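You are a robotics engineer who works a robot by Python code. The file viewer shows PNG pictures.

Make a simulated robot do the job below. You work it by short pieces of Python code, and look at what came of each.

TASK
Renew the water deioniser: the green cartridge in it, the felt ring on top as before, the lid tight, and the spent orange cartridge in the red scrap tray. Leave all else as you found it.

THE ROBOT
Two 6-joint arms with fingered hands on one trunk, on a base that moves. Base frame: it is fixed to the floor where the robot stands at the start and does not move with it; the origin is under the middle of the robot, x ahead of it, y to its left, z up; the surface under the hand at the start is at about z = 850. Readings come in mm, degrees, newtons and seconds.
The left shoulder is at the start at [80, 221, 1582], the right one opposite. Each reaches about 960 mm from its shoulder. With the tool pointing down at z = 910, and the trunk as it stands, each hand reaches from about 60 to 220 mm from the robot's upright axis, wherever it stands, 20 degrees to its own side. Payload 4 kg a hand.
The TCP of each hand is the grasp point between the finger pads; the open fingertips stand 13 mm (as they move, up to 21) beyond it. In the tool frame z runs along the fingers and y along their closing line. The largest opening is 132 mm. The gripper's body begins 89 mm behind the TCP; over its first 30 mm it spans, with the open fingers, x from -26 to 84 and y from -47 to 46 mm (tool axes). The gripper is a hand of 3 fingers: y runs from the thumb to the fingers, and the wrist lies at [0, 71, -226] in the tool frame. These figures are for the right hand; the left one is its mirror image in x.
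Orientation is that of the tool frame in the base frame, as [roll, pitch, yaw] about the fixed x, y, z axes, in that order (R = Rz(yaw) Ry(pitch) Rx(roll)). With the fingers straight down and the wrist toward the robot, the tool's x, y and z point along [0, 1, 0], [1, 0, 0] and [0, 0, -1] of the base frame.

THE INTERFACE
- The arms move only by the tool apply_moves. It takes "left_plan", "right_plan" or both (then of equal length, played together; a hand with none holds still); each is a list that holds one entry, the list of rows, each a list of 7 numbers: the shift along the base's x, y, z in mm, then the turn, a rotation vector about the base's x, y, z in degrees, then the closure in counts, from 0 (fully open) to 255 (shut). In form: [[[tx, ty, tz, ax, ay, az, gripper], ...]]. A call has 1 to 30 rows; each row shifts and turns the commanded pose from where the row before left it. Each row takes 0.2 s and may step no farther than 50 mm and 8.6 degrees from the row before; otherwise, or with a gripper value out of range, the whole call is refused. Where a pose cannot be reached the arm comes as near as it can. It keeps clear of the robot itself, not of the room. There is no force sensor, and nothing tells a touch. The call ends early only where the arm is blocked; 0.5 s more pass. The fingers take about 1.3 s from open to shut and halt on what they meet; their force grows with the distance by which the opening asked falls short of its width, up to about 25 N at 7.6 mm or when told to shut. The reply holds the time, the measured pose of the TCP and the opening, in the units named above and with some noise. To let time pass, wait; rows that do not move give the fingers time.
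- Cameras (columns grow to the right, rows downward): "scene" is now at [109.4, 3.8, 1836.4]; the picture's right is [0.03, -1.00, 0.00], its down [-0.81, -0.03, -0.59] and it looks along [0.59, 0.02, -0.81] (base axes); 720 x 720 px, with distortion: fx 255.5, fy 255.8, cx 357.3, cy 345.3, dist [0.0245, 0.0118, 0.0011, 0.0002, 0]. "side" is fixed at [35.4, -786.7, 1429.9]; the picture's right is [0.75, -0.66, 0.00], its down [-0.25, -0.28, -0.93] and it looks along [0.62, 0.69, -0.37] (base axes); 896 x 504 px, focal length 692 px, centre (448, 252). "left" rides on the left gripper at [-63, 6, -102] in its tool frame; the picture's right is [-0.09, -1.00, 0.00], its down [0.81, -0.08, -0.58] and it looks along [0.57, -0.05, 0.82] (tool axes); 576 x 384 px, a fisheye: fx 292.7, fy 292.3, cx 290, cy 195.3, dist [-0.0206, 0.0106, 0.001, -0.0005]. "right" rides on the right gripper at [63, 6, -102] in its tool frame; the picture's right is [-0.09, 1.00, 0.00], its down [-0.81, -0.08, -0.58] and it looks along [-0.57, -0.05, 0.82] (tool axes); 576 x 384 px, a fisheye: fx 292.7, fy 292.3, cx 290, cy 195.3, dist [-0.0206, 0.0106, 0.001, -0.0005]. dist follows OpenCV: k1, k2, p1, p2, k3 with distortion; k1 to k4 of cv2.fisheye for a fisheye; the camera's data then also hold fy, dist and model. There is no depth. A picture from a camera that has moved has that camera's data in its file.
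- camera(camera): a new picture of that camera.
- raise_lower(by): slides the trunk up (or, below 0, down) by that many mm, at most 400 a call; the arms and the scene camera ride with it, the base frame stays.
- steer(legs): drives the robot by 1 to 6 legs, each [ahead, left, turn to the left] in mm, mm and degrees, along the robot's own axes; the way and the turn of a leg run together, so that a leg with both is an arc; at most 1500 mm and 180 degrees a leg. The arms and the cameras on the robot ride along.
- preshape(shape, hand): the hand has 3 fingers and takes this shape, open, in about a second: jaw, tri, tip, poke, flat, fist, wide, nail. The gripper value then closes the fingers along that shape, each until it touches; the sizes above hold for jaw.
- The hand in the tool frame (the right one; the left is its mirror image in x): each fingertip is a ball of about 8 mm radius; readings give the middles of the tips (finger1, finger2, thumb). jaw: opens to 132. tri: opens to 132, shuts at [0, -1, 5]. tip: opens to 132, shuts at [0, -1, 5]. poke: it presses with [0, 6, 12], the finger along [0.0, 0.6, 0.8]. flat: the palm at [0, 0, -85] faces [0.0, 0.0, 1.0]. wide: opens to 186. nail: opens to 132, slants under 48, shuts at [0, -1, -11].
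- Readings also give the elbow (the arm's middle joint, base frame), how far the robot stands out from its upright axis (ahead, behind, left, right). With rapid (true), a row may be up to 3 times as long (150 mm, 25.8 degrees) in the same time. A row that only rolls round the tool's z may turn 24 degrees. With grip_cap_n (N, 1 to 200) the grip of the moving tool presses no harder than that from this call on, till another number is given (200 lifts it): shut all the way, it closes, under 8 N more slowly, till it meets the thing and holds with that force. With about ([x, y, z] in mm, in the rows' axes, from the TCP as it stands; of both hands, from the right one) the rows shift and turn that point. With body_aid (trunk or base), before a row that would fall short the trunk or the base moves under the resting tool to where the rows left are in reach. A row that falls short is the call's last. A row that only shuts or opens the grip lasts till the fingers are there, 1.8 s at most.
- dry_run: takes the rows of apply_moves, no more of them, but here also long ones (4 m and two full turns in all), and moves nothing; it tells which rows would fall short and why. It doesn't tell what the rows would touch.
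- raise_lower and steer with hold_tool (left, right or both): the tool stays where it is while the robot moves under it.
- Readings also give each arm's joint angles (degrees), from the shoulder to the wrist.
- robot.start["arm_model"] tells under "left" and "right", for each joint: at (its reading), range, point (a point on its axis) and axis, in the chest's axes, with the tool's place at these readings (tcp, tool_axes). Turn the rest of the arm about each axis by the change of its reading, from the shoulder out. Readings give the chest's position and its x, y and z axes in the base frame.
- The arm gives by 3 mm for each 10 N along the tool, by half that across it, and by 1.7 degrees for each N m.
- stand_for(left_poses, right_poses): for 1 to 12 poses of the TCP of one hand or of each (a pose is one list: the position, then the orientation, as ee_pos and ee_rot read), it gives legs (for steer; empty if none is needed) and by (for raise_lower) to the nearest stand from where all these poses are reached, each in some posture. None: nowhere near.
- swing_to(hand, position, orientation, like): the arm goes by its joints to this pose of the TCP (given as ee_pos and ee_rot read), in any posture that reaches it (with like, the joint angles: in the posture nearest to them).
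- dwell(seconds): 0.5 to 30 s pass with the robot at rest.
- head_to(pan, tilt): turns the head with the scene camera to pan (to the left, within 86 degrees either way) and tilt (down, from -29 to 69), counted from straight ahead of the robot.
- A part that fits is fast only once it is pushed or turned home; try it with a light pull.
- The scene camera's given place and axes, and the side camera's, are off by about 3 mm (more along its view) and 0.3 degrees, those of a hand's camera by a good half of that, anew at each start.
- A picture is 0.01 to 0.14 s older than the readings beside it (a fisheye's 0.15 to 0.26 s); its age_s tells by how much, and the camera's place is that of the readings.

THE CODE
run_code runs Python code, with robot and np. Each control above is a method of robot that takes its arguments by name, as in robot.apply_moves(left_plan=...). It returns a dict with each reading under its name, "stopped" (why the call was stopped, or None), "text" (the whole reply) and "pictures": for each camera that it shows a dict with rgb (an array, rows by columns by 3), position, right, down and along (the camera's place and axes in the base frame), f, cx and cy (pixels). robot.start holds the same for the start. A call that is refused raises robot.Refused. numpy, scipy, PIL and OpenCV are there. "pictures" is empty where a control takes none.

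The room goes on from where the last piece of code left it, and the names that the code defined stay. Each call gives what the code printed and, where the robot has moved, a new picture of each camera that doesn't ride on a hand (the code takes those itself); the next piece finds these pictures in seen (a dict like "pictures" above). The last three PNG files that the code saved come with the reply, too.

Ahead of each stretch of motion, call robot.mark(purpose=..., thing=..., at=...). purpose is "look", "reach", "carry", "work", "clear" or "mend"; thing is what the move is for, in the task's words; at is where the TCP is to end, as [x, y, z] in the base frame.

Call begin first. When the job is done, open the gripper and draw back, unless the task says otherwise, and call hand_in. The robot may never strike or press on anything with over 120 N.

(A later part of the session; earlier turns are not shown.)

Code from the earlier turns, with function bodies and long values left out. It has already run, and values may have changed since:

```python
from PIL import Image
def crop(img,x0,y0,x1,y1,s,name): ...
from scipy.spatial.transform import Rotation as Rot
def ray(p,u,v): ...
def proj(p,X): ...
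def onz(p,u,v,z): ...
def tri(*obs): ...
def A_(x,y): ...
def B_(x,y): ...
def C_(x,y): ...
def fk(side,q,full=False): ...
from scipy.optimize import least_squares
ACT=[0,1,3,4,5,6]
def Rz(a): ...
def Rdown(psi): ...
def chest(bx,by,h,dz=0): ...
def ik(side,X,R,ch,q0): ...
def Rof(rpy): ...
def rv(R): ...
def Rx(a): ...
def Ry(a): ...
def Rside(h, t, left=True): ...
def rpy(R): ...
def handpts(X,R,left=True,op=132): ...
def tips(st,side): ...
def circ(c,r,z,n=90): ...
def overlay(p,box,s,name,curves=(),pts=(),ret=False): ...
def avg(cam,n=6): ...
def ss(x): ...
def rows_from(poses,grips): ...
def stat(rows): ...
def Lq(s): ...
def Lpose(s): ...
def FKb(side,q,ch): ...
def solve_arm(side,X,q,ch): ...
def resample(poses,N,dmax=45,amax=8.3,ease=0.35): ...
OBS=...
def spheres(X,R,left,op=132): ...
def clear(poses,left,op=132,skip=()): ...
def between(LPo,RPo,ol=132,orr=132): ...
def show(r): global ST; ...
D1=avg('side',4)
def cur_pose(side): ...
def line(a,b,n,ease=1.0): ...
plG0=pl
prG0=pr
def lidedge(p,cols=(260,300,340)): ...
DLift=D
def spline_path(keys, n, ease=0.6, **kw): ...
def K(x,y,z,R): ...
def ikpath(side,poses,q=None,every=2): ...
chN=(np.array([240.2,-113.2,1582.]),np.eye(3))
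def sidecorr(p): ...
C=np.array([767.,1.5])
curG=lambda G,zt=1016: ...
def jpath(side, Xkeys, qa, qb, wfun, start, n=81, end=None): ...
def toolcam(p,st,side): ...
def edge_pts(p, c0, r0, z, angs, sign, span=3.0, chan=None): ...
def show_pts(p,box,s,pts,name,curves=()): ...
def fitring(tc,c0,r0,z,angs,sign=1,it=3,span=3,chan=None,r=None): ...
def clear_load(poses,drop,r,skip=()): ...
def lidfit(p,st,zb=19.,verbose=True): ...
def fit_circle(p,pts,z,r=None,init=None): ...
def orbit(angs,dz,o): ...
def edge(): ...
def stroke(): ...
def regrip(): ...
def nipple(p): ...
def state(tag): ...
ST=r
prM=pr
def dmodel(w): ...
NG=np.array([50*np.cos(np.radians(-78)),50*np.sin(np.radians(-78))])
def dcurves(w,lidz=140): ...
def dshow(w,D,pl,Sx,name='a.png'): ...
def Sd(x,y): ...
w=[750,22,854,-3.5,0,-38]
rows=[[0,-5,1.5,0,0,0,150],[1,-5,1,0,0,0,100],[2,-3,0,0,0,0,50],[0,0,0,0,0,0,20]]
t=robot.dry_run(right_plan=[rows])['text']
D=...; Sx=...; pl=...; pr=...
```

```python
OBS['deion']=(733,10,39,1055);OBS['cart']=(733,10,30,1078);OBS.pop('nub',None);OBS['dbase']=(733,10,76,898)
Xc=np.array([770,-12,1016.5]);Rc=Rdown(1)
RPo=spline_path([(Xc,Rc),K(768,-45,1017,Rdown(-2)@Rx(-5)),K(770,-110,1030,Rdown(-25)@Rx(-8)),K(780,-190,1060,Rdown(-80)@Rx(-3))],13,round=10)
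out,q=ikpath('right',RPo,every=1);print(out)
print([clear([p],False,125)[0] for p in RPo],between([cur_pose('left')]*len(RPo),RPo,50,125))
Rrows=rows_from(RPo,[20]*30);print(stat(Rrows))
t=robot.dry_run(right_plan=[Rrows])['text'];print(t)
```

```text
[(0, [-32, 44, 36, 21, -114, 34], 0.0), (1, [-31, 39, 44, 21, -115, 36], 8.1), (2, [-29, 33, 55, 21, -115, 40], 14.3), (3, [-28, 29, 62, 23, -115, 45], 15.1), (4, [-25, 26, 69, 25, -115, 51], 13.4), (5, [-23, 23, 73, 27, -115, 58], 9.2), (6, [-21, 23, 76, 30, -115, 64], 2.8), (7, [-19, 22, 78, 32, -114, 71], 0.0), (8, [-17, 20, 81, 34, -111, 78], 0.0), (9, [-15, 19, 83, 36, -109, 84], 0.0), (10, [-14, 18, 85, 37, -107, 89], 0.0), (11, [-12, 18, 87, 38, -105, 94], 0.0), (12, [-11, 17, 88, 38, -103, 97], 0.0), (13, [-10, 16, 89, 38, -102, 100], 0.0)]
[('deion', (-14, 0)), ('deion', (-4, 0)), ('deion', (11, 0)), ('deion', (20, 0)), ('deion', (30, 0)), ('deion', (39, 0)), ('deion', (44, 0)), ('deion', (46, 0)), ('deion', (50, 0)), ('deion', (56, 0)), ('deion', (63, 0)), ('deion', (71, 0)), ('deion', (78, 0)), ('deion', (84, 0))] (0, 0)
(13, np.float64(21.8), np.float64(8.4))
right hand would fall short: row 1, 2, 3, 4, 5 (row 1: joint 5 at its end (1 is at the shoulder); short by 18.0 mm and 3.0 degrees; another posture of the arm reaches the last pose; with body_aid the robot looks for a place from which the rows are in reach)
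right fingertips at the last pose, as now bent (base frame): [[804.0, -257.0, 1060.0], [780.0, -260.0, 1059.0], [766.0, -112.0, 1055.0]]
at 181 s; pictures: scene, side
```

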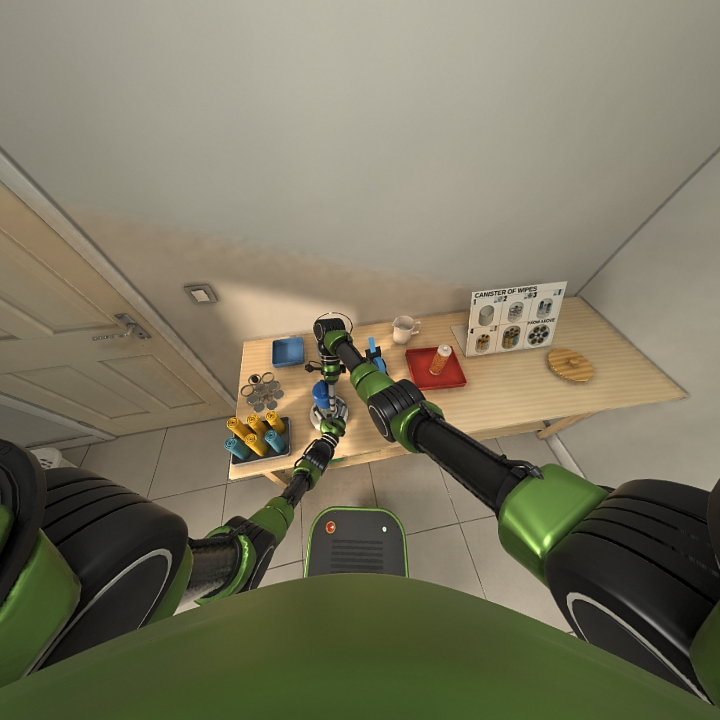

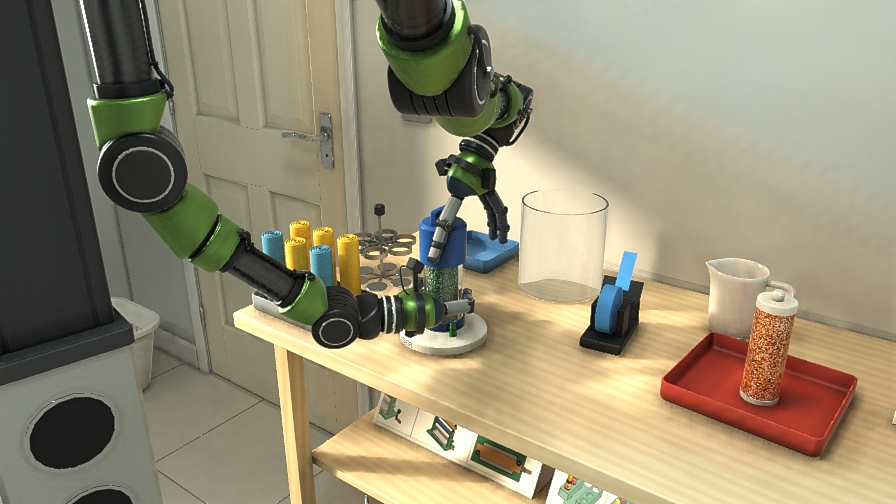

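```python
qa,_=ik('right',Xc,Rc,chN,np.array(ST['right_joint angles']));qb,e=ik('right',[800,-200,1050],Rdown(-85),chN,[-10,16,0,89,38,-102,100]);print(qa,qb,e)
PR=[]
for s in np.linspace(0,1,61):
    w=np.full(7,ss((s-.1)/.9));w[0]=s;w[[1,3]]=.35*s+.65*w[1]
    q=qa+(qb-qa)*w;q[5]=max(q[5],-114.5);PR.append(FKb('right',q,chN))
RPo,cst=resample(PR,14,ease=.7)
print([p[0].round().tolist() for p in RPo]);print([p[1][:,2].round(2).tolist() for p in RPo][::3])
print([clear([p],False,125)[0] for p in RPo],[between([cur_pose('left')],[p],50,125)[0] for p in RPo])
Rrows=rows_from(RPo,[20]*30);print(stat(Rrows))
t=robot.dry_run(right_plan=[Rrows])['text'];print(t)
```

```text
[ -31.73   43.67    0.     36.29   21.2  -114.41   33.55] [ -7.52  18.02   0.    84.43  40.42 -98.05 100.08] 9.072942098717013e-13
[[770.0, -12.0, 1016.0], [779.0, -24.0, 1016.0], [792.0, -44.0, 1015.0], [804.0, -61.0, 1014.0], [812.0, -77.0, 1014.0], [818.0, -92.0, 1014.0], [821.0, -106.0, 1016.0], [822.0, -120.0, 1018.0], [820.0, -133.0, 1022.0], [816.0, -144.0, 1027.0], [811.0, -155.0, 1032.0], [806.0, -165.0, 1037.0], [802.0, -176.0, 1043.0], [800.0, -187.0, 1047.0], [800.0, -200.0, 1050.0]]
[[-0.0, -0.0, -1.0], [0.05, -0.0, -1.0], [0.09, -0.05, -0.99], [0.06, -0.07, -1.0], [0.0, -0.02, -1.0]]
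[('deion', (-14, 0)), ('deion', (-14, 0)), ('deion', (-4, 0)), ('deion', (7, 0)), ('deion', (15, 0)), ('deion', (23, 0)), ('deion', (31, 0)), ('deion', (38, 0)), ('deion', (45, 0)), ('deion', (52, 0)), ('deion', (59, 0)), ('deion', (67, 0)), ('deion', (76, 0)), ('deion', (88, 0)), ('deion', (101, 0))] [0, 11, 30, 45, 48, 50, 54, 60, 68, 76, 86, 95, 106, 116, 127]
(14, np.float64(23.8), np.float64(8.6))
every row is in reach
right fingertips at the last pose, as now bent (base frame): [[818.0, -268.0, 1046.0], [794.0, -269.0, 1045.0], [793.0, -121.0, 1050.0]]
at 181 s; pictures: scene, side
```

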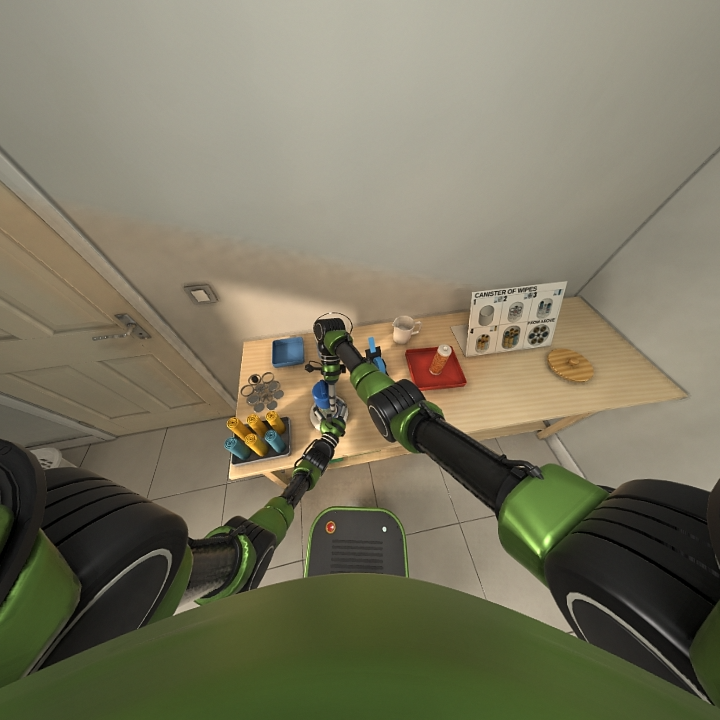

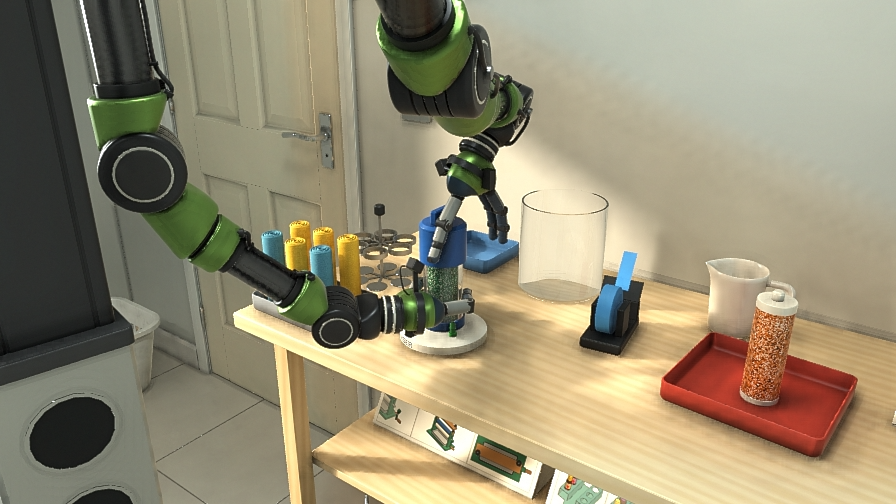

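```python
qb,e=ik('right',[800,-110,1100],Rdown(-85),chN,qb);print(qb,e)
PR=[]
for s in np.linspace(0,1,61):
    w=np.full(7,ss((s-.15)/.85));w[0]=1-(1-s)**2.2;w[[1,3]]=.15*s+.85*w[1]
    q=qa+(qb-qa)*w;q[5]=max(q[5],-114.5);PR.append(FKb('right',q,chN))
RPo,cst=resample(PR,15,ease=.6)
print([p[0].round().tolist() for p in RPo])
cl=[clear([p],False,125)[0][1][0] for p in RPo];print(cl,[between([cur_pose('left')],[p],90,125)[0] for p in RPo])
Rrows=rows_from(RPo,[20]*30);print(stat(Rrows))
Lrows=[[0,0,0,0,0,0,g] for g in [175,165,140,110,80]+[50]*10]
t=robot.dry_run(right_plan=[Rrows])['text'];print(t)
if t.startswith('every') and min(cl[4:])>5 and stat(Rrows)[2]<=8.6:
    robot.mark(purpose='mend',thing='deioniser (let it stand free)',at=[800,-110,1100])
    r=robot.apply_moves(left_plan=[Lrows],right_plan=[Rrows]);show(r);print(r['left_fingertips'],r['right_fingertips'])
    D=avg('side',4);pl=avg('left',3);pr=avg('right',3);Sx=avg('scene',4)
    w=[733,10,851,0,0,-45]
    dshow(w,D,pl,Sx);overlay(pr,(0,0,576,384),2,'c.png',dcurves(w))
```

```text
[-17.53  22.39   0.    86.36  39.21 -96.7  111.61] 2.491495195918018e-13
[[770.0, -12.0, 1016.0], [780.0, -26.0, 1017.0], [794.0, -45.0, 1017.0], [809.0, -65.0, 1019.0], [820.0, -78.0, 1021.0], [828.0, -88.0, 1025.0], [834.0, -97.0, 1030.0], [838.0, -104.0, 1036.0], [838.0, -110.0, 1043.0], [836.0, -114.0, 1051.0], [832.0, -116.0, 1059.0], [826.0, -117.0, 1068.0], [819.0, -116.0, 1077.0], [812.0, -114.0, 1086.0], [806.0, -112.0, 1093.0], [800.0, -110.0, 1100.0]]
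[-14, -13, -2, 13, 21, 26, 30, 34, 36, 38, 39, 40, 39, 39, 41, 40] [0, 13, 32, 53, 56, 60, 66, 72, 80, 88, 98, 108, 118, 121, 124, 127]
(15, np.float64(24.8), np.float64(8.0))
every row is in reach
right fingertips at the last pose, as now bent (base frame): [[818.0, -178.0, 1096.0], [794.0, -179.0, 1095.0], [793.0, -31.0, 1100.0]]
time : 184.7
left_ee_pos : [767.2, 1.5, 928.8]
left_ee_rot : [179.0, 85.1, -169.2]
left_opening : 106.6
left_joint angles : [-21.1, -6.0, 0.0, 54.1, -11.3, 38.6, 101.5]
right_ee_pos : [799.1, -110.9, 1101.8]
right_ee_rot : [-179.8, 0.2, 5.1]
right_opening : 121.6
right_joint angles : [-17.6, 22.2, 0.0, 87.5, 39.4, -97.5, 112.1]
robot x, y, heading : [238.8, -113.9, -0.0]
chest position : [240.1, -114.1, 1582.1]
stopped : None
["left joints allow a turn about the tool's z of: [30.0, -40.0]", "right joints allow a turn about the tool's z of: [60.0, -30.0]"]
[[-11.8, 61.3, 6.4], [12.0, 61.3, 5.0], [-0.2, -62.0, 4.1]] [[12.2, 69.5, 4.8], [-12.2, 68.5, 5.6], [0.2, -69.7, 4.6]]
at 185 s; pictures: scene, side, a.png, c.png
```

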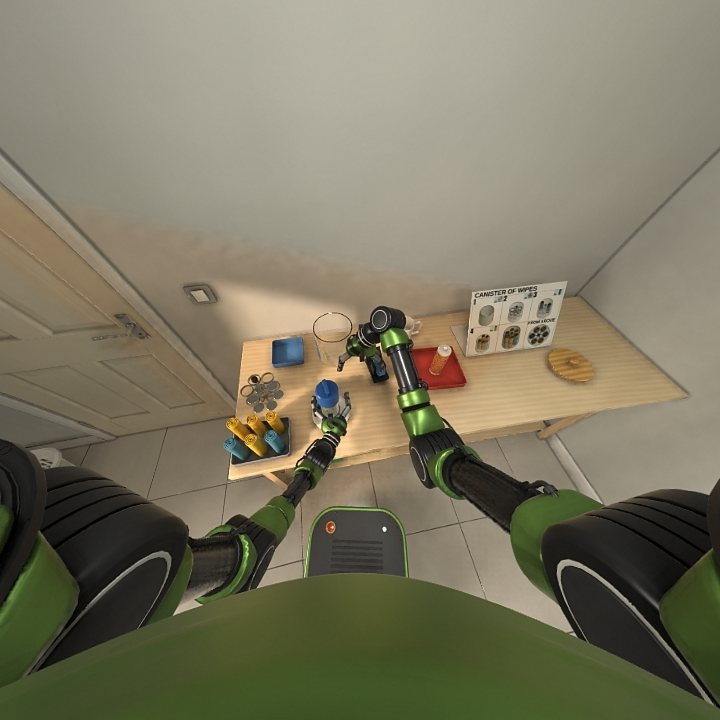

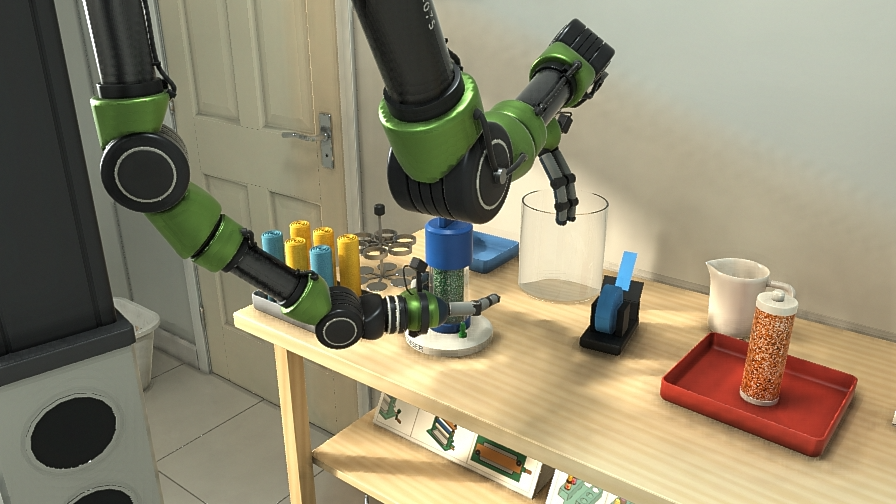

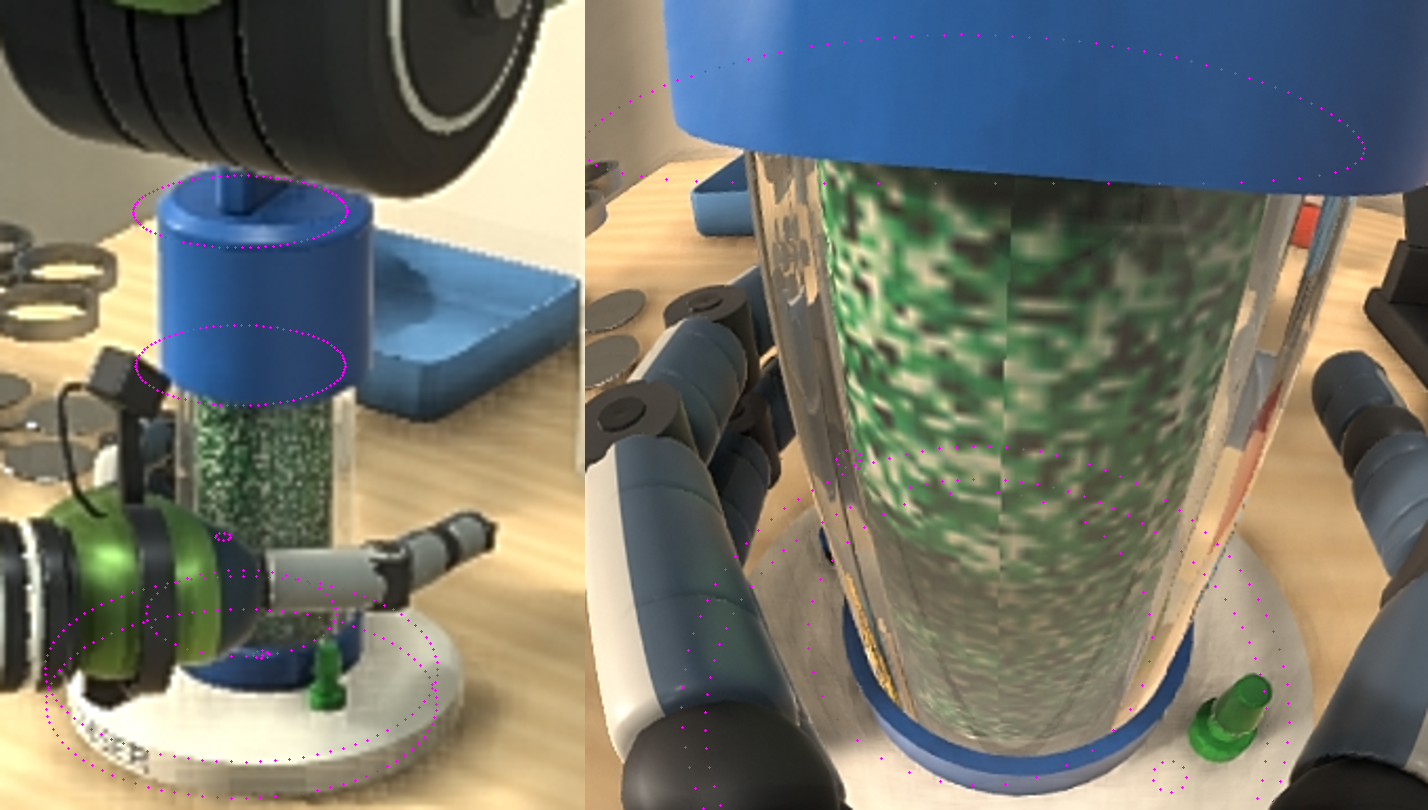

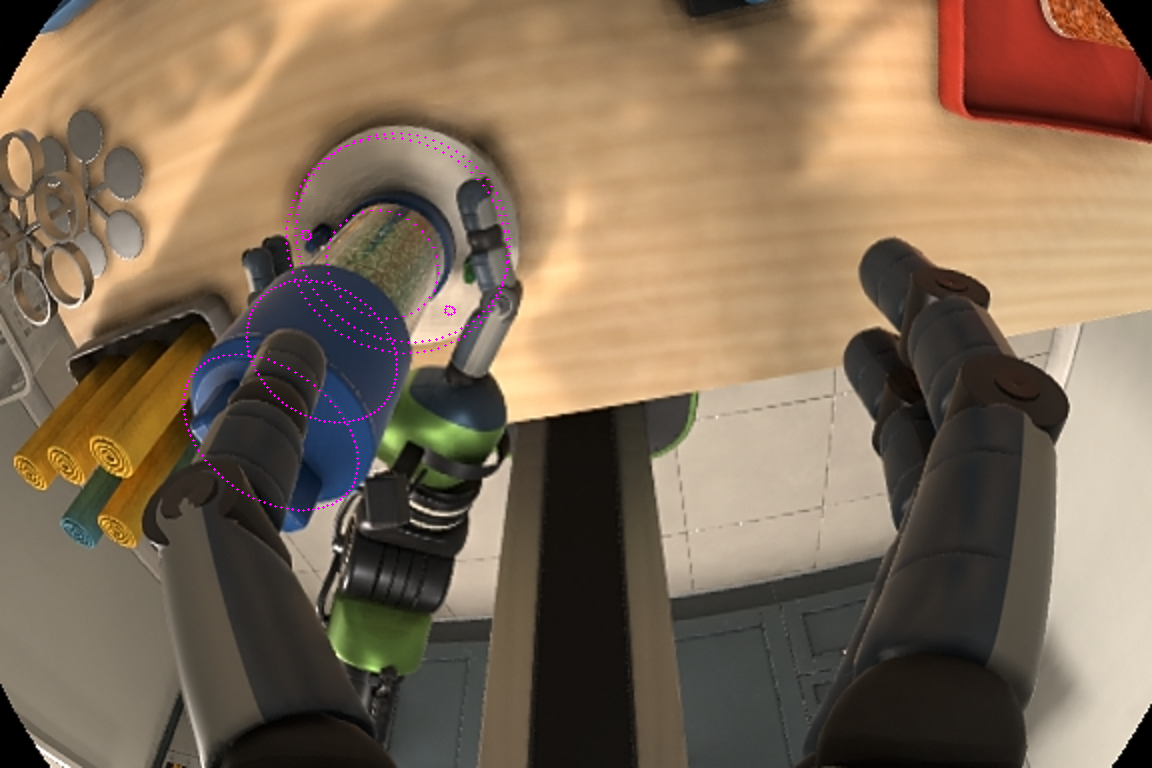

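```python
DF=D;plF=pl;prF=pr
eB,wB,rB=fitring(pr,(739,3),75,867,np.r_[np.arange(-50,60,5),np.arange(-110,-80,5)],sign=-1,span=3);print('base (right cam)',wB,rB)
# green nipple top
def Sd2(x,y): return (sidecorr(D),390+(x+.5)/4.5-.5,180+(y+.5)/4.5-.5)
k=810/384
nt=tri(Sd2(329,640),(pl,60+(1257-585+.5)/k-.5,(689+.5)/k-.5));print('nipple top',nt)
print('nipple on z=897 (left cam)',onz(pl,60+(1257-585+.5)/k-.5,(689+.5)/k-.5,897),'at start',onz(plG0,765/2,472/2,897))
C2=wB[:2]
for z in (897,): 
    n=onz(pl,60+(1257-585+.5)/k-.5,(689+.5)/k-.5,z)[:2]-C2;print('angle',np.degrees(np.arctan2(n[1],n[0])),np.linalg.norm(n))
w=[*C2,851,0,0,-28]
a=overlay(sidecorr(D),(395,195,515,365),5.5,'',dcurves(w),ret=True);b=overlay(sidecorr(D1),(405,190,525,360),5.5,'',dcurves([766.8,1.6,851,0,0,0]),ret=True)
Image.fromarray(np.hstack([a,b])).save('a.png')
overlay(pl,(0,0,576,384),2,'b.png',dcurves(w))
```

```text
base (right cam) [740.61   1.92  74.18] 0.15
nipple top (array([725.3, -45.9, 900.7]), [1.3, 1.3])
nipple on z=897 (left cam) [725.87 -46.47 897.  ] at start [779.2  -47.66 897.  ]
angle -106.94070306894258 50.588965186182115
at 185 s; pictures: a.png, b.png
```

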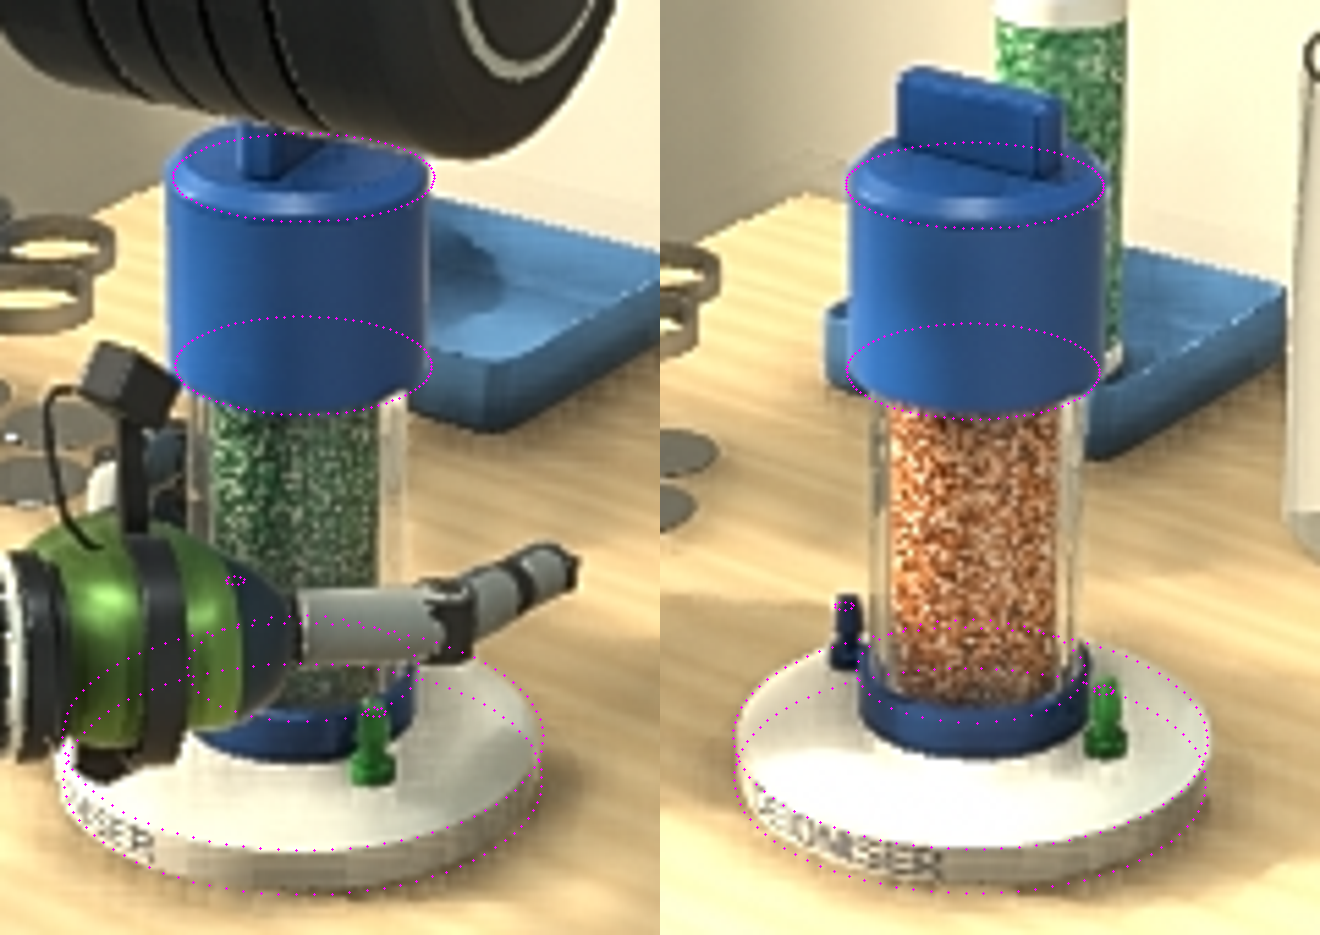

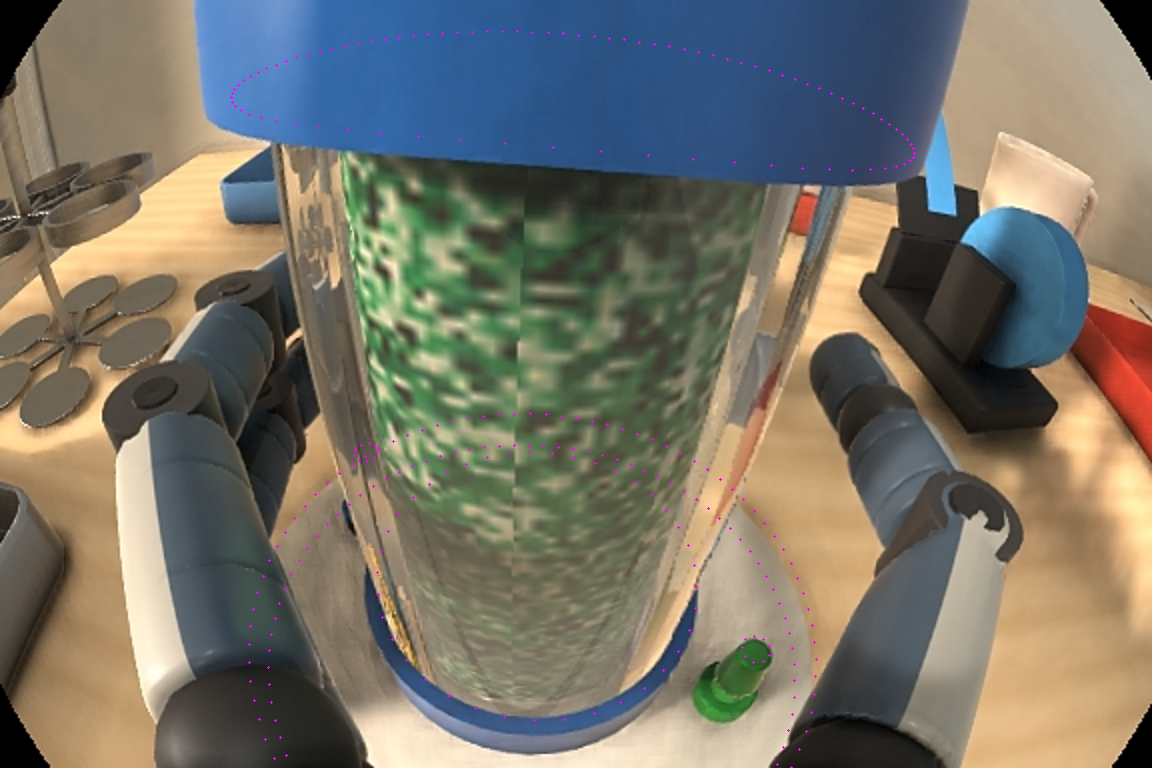

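```python
def hdg(a,b): return round(float(np.degrees(np.arctan2(b[1]-a[1],b[0]-a[0]))),1)
# jam picture: long top edge of the fin, and nipple about the axis
a=onz(prM,330/2,407/2,1086);b=onz(prM,745/2,232/2,1086);print('fin at the stop',hdg(a,b),a,b)
a=onz(prM,340/2,225/2,1086);b=onz(prM,690/2,60/2,1086);print('fin at the stop (other edge)',hdg(a,b))
# start picture
a=onz(prG0,515/2,697/2,1077);b=onz(prG0,775/2,522/2,1077);print('fin at start',hdg(a,b))
Sx=avg('scene',6)
overlay(Sx,(305,370,350,420),16,'a.png',[])
overlay(prF,(80,120,210,280),6,'b.png',[])
```

```text
fin at the stop 23.0 [ 741.71   24.19 1086.  ] [ 774.81   38.23 1086.  ]
fin at the stop (other edge) 21.7
fin at start -79.7
at 185 s; pictures: a.png, b.png
```

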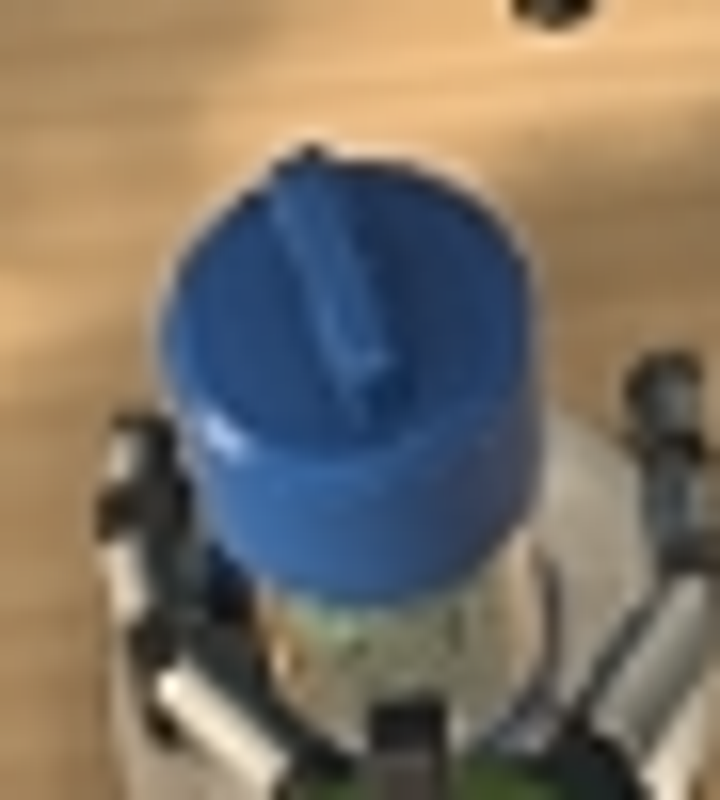

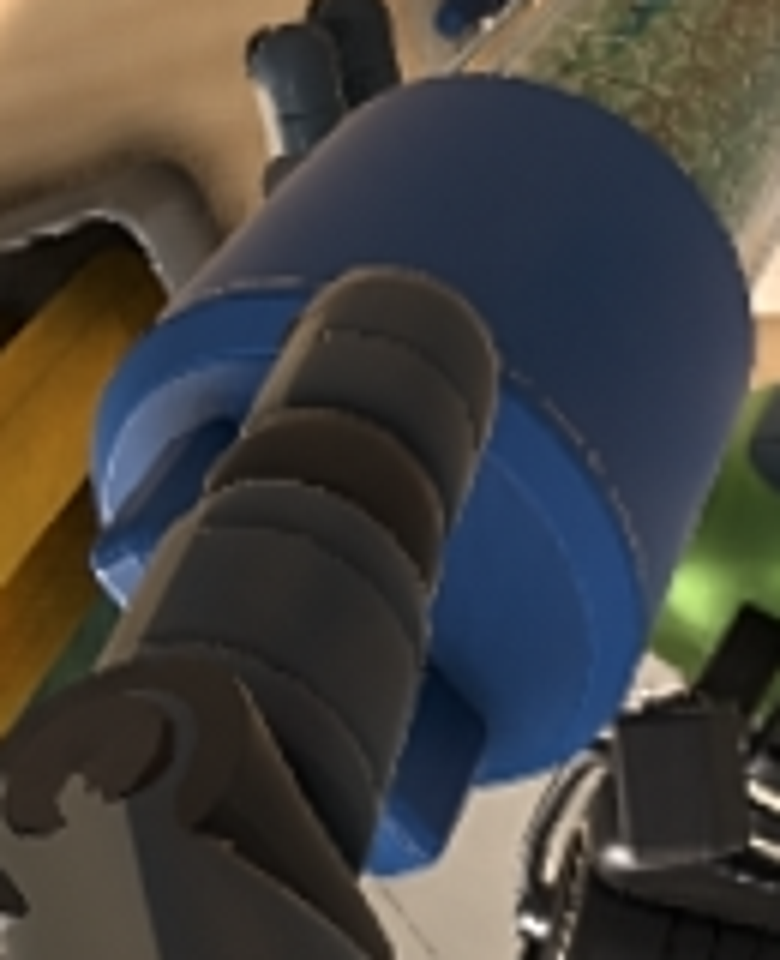

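```python
f=lambda x,y:onz(Sx,305+(x+.5)/16-.5,370+(y+.5)/16-.5,1077)
print('fin now',hdg(f(362,365),f(298,180)))
g=lambda x,y:onz(prF,80+(x+.5)/6-.5,120+(y+.5)/6-.5,1077)
print('fin now (right cam, corners)',hdg(g(415,870),g(95,570)),g(415,870),g(95,570))
# tube axis from the left camera: lid silhouette
def sil_axis(p,pts,r,init):
    rays=[ray(p,u,v) for u,v in pts]
    def f(c):
        out=[]
        for o,d in rays:
            n=np.array([-d[1],d[0]])/np.hypot(d[0],d[1]);out.append(abs((c-o[:2])@n)-r)
        return out
    return least_squares(f,init).x
print('lid axis, left cam',sil_axis(plF,[(198/2,20/2),(203/2,90/2),(963/2,20/2),(945/2,110/2)],38.7,[738,2]),'start',sil_axis(plG0,[(368/2,10/2),(366/2,45/2),(882/2,45/2),(873/2,85/2)],38.7,[767,2]),plG0['position'],plF['position'])
C2=np.array([738.0,2.2])
for h in (2,12,32,42):
    for X in ([*C2,931],[767,1.5,934]):
        q,e=ik('left',X,Rside(h,5),chN,np.array(ST['left_joint angles']));print(h,X,q[ACT].round(),round(e,1),clear([(np.array(X,float),Rside(h,5))],True,100,('deion','dbase','cart'))[:2])
```

```text
fin now 22.9
fin now (right cam, corners) 30.5 [ 712.32   -7.49 1077.  ] [ 758.41   19.69 1077.  ]
lid axis, left cam [737.45   1.84] start [768.17   1.18] [ 672.8  -12.6 1000.6] [ 671.3  -12.6 1000.4]
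2 [np.float64(738.0), np.float64(2.2), 931] [-12. -10.  58. -38.  44. 121.] 0.0 [('table', (45, 0)), ('roll1', (66, 0))]
2 [767, 1.5, 934] [-11.  -7.  56. -41.  44. 123.] 0.0 [('table', (48, 0)), ('roll1', (51, 0))]
12 [np.float64(738.0), np.float64(2.2), 931] [-24. -10.  58.  -7.  38.  99.] 0.0 [('table', (45, 0)), ('gtray2', (96, 0))]
12 [767, 1.5, 934] [-21.  -6.  55. -12.  37. 102.] 0.0 [('table', (48, 0)), ('gtray1', (88, 0))]
32 [np.float64(738.0), np.float64(2.2), 931] [-40.  -2.  50.  46.  48.  61.] 0.0 [('table', (45, 0)), ('gtray2', (102, 0))]
32 [767, 1.5, 934] [-37.   1.  47.  42.  45.  63.] 0.0 [('table', (48, 0)), ('gtray2', (115, 0))]
42 [np.float64(738.0), np.float64(2.2), 931] [-44.   4.  43.  60.  57.  54.] 0.0 [('table', (45, 0)), ('gtray2', (104, 0))]
42 [767, 1.5, 934] [-41.   8.  38.  56.  55.  56.] 0.0 [('table', (48, 0)), ('gtray2', (115, 0))]
at 185 s; pictures: none, as the robot has not moved
```

```python
LPo=line(cur_pose('left'),(np.r_[C2,930.5],Rside(4,5)),8,.8)
RPo=line(cur_pose('right'),K(790,-290,1150,Rdown(-100)),8,.8)
Lrows=rows_from(LPo,[50]*5+[65,75,75]);Rrows=rows_from(RPo,[0]*8);print(stat(Lrows),stat(Rrows),clear(RPo,False))
t=robot.dry_run(left_plan=[Lrows],right_plan=[Rrows])['text'];print(t)
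if t.startswith('every'):
    robot.mark(purpose='mend',thing='deioniser (grip its tube to set it back)',at=[738,2.2,930.5])
    r=robot.apply_moves(left_plan=[Lrows],right_plan=[Rrows]);show(r)
    pl=avg('left',3)
    XL_,RL_=cur_pose('left')
    overlay(pl,(0,0,576,384),2,'a.png',[circ(XL_,38.7,991),circ(XL_,75,867),circ(XL_,32,931)],list(tips(ST,'left')))
```

```text
(8, np.float64(5.0), np.float64(1.3)) (8, np.float64(31.9), np.float64(2.6)) [('cart', (38, 0)), ('deion', (45, 0)), ('glass', (145, 0)), ('tape', (159, 0)), ('orange', (182, 8))]
every row is in reach
left fingertips at the last pose, as now bent (base frame): [[741.0, 63.0, 942.0], [738.0, 63.0, 919.0], [747.0, -60.0, 931.0]]
right fingertips at the last pose, as now bent (base frame): [[791.0, -360.0, 1145.0], [767.0, -354.0, 1144.0], [803.0, -221.0, 1146.0]]
time : 187.0
left_ee_pos : [736.5, 2.0, 930.5]
left_ee_rot : [178.4, 84.7, -177.3]
left_opening : 91.5
left_joint angles : [-15.1, -11.3, 0.0, 60.0, -31.9, 41.6, 116.7]
right_ee_pos : [791.8, -289.6, 1150.2]
right_ee_rot : [-179.9, 0.0, -10.1]
right_opening : 131.2
right_joint angles : [2.9, 17.1, 0.0, 103.6, 42.4, -108.6, 115.6]
robot x, y, heading : [238.8, -113.9, -0.0]
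chest position : [238.8, -114.8, 1582.5]
stopped : None
["left joints allow a turn about the tool's z of: [40.0, -60.0]", "right joints allow a turn about the tool's z of: [60.0, -10.0]"]
at 187 s; pictures: scene, side, a.png
```

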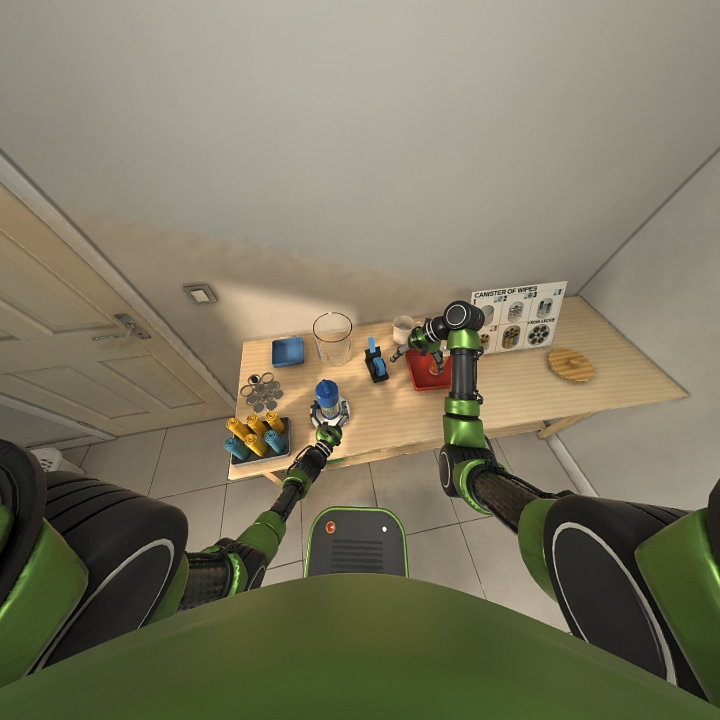

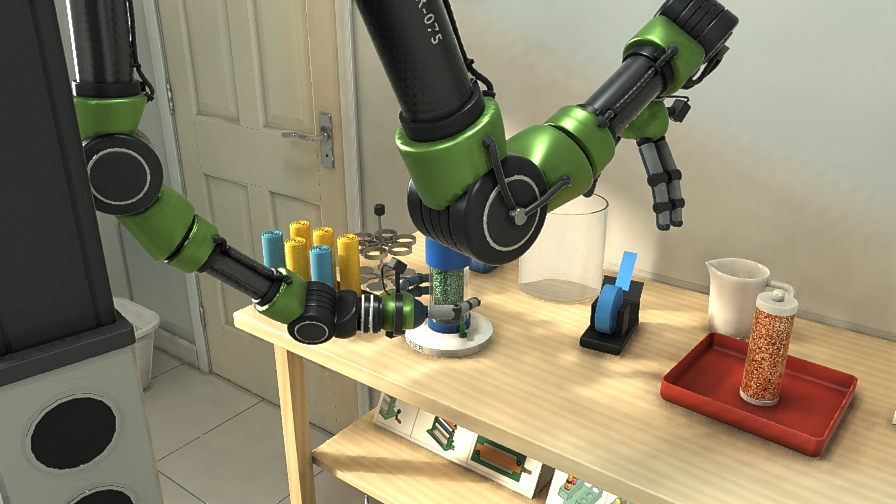

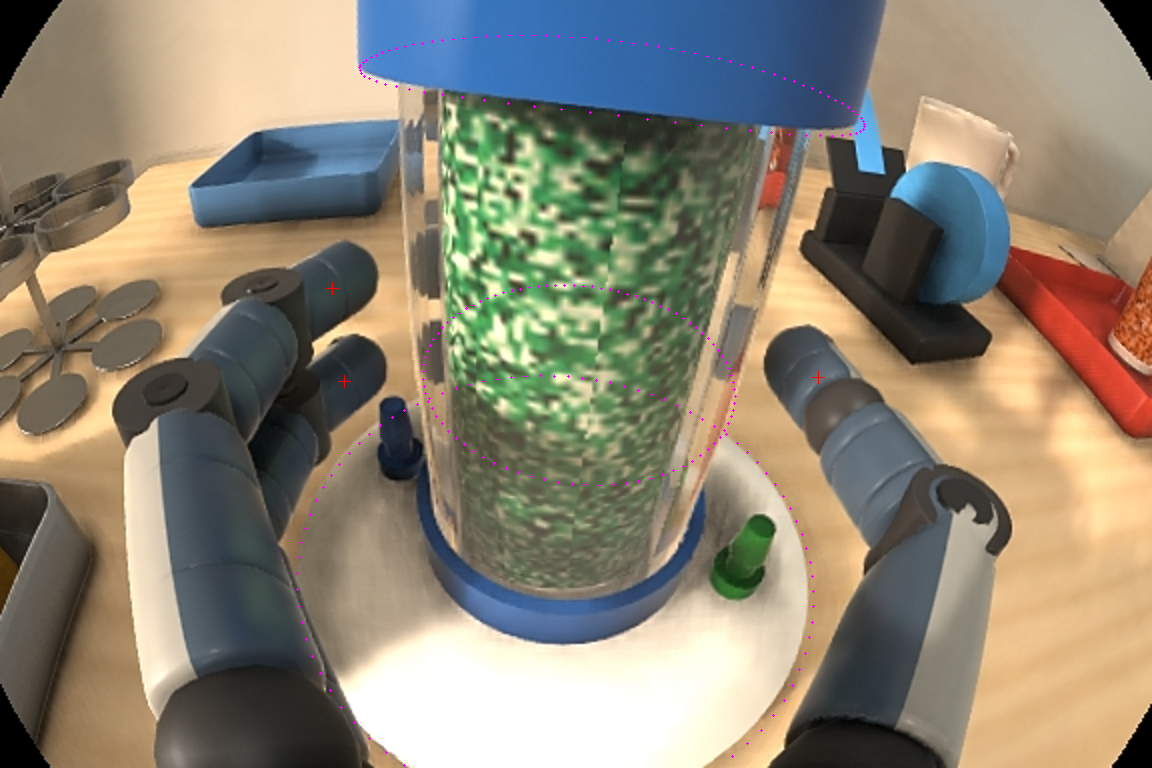

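```python
X0,R0_=cur_pose('left')
d=np.r_[767-X0[0]-.5,1.6-X0[1],0]
w=np.diff(ss(np.linspace(0,1,10)))
rows=[[0,0,0,0,0,0,255],[0,0,2.5,0,0,0,255],[0,0,2.5,0,0,0,255]]+[[float(d[0]*k),float(d[1]*k),0,0,0,float(29.5*k),255] for k in w]+[[0,0,-2.5,0,0,0,255],[0,0,-2.5,0,0,0,255],[0,0,0,0,0,0,255]]
t=robot.dry_run(left_plan=[rows])['text'];print(t)
if t.startswith('every'):
    robot.mark(purpose='mend',thing='deioniser (set it back as it stood)',at=[766.5,1.6,930.5])
    r=robot.apply_moves(left_plan=[rows]);show(r);print(r['left_fingertips'])
    D=avg('side',4);pl=avg('left',3)
    dshow([767,1.5,851,0,0,0],D,pl,None)
```

```text
every row is in reach
left fingertips at the last pose, as now bent (base frame): [[743.0, 50.0, 943.0], [741.0, 48.0, 919.0], [801.0, -41.0, 931.0]]
time : 191.5
left_ee_pos : [768.2, 7.9, 935.3]
left_ee_rot : [177.0, 85.2, -149.6]
left_opening : 37.5
left_joint angles : [-36.3, 1.1, 0.0, 47.8, 43.5, 45.8, 61.5]
right_ee_pos : [790.7, -286.5, 1149.8]
right_ee_rot : [179.9, 0.0, -10.1]
right_opening : 131.2
right_joint angles : [2.9, 17.1, 0.0, 103.4, 42.3, -108.5, 115.4]
robot x, y, heading : [238.7, -113.9, -0.0]
chest position : [238.0, -111.0, 1583.0]
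stopped : None
["left joints allow a turn about the tool's z of: [150.0, -20.0]"]
[[-11.5, 26.5, 4.2], [12.0, 28.4, 4.6], [0.1, -17.5, 0.6]]
at 192 s; pictures: scene, side, a.png
```

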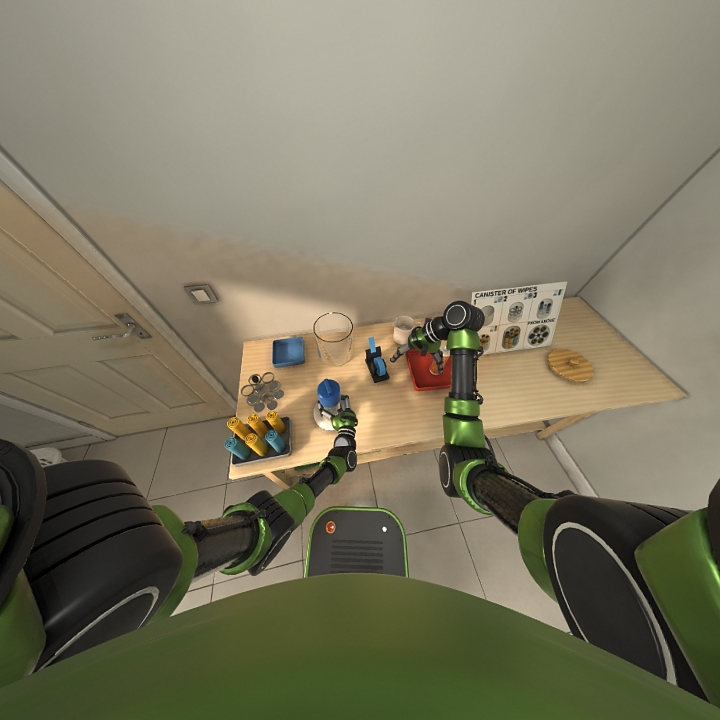

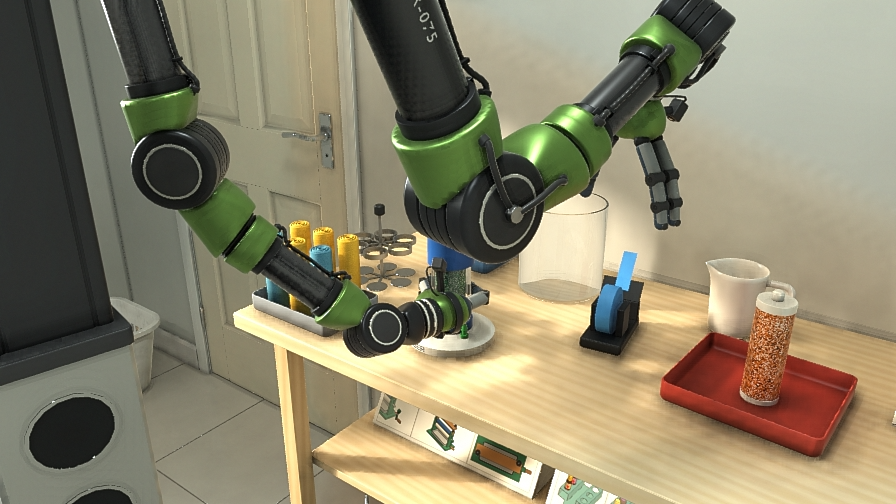

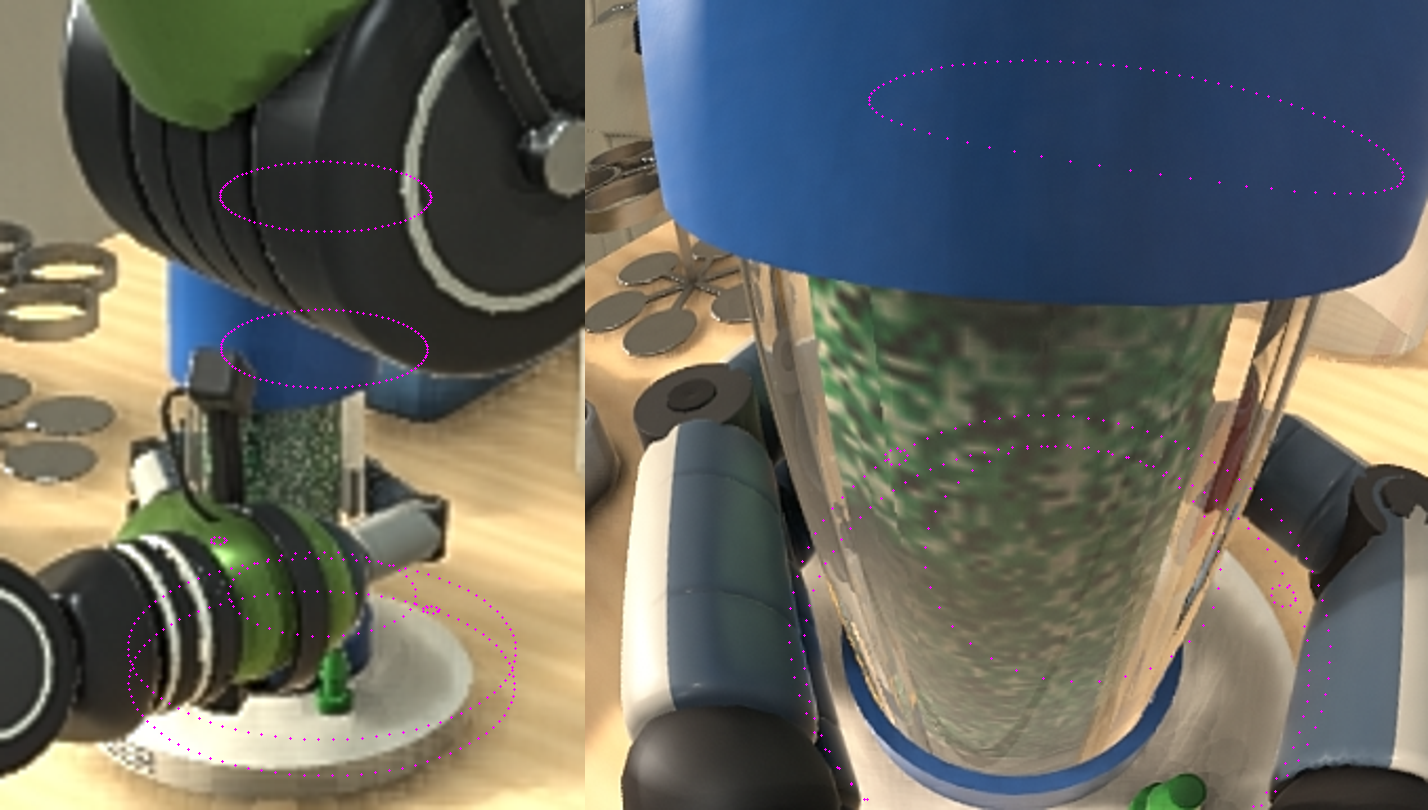

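```python
Xcmd=tips({'left_ee_pos':[0,0,0],'left_ee_rot':ST['left_ee_rot'],'left_fingertips':ST['left_fingertips']},'left')
print(robot.dry_run(left_plan=[[[0,0,0,0,0,0,255]]])['text']);print(tips(ST,'left'))
DB=D;plB=pl;STB=ST
eB=None
rows=[[.5,2.5,2,0,0,0,255],[.5,2.5,2.5,0,0,0,255]]+[[0,0,3,0,0,0,255]]*4
robot.mark(purpose='mend',thing='deioniser (lift it a little by its tube)',at=[768,7,946])
r=robot.apply_moves(left_plan=[rows]);show(r);print(r['left_fingertips'])
D=avg('side',4);pl=avg('left',3)
Image.fromarray(np.hstack([overlay(DB,(395,245,515,365),6,'',[],ret=True),overlay(D,(395,245,515,365),6,'',[],ret=True)])).save('a.png')
Image.fromarray(np.hstack([overlay(plB,(60,0,500,384),1.7,'',[],ret=True),overlay(pl,(60,0,500,384),1.7,'',[],ret=True)])).save('b.png')
```

```text
every row is in reach
left fingertips at the last pose, as now bent (base frame): [[757.0, 27.0, 943.0], [754.0, 27.0, 919.0], [778.0, -13.0, 931.0]]
[[757.94  32.82 946.52]
 [755.53  33.63 923.08]
 [778.32  -6.39 935.07]]
time : 193.3
left_ee_pos : [768.9, 9.5, 944.8]
left_ee_rot : [179.5, 85.1, -147.0]
left_opening : 33.1
left_joint angles : [-36.3, -0.9, 0.0, 52.5, 45.5, 44.3, 58.9]
right_ee_pos : [792.2, -289.8, 1150.1]
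right_ee_rot : [-179.9, 0.1, -10.2]
right_opening : 131.2
right_joint angles : [2.9, 16.9, 0.0, 104.0, 42.4, -108.8, 115.6]
robot x, y, heading : [238.9, -114.0, -0.0]
chest position : [244.4, -113.2, 1581.6]
stopped : None
["left joints allow a turn about the tool's z of: [160.0, -40.0]"]
[[-12.2, 19.9, 2.2], [11.7, 20.5, 2.4], [0.0, -16.1, -0.2]]
at 193 s; pictures: scene, side, a.png, b.png
```

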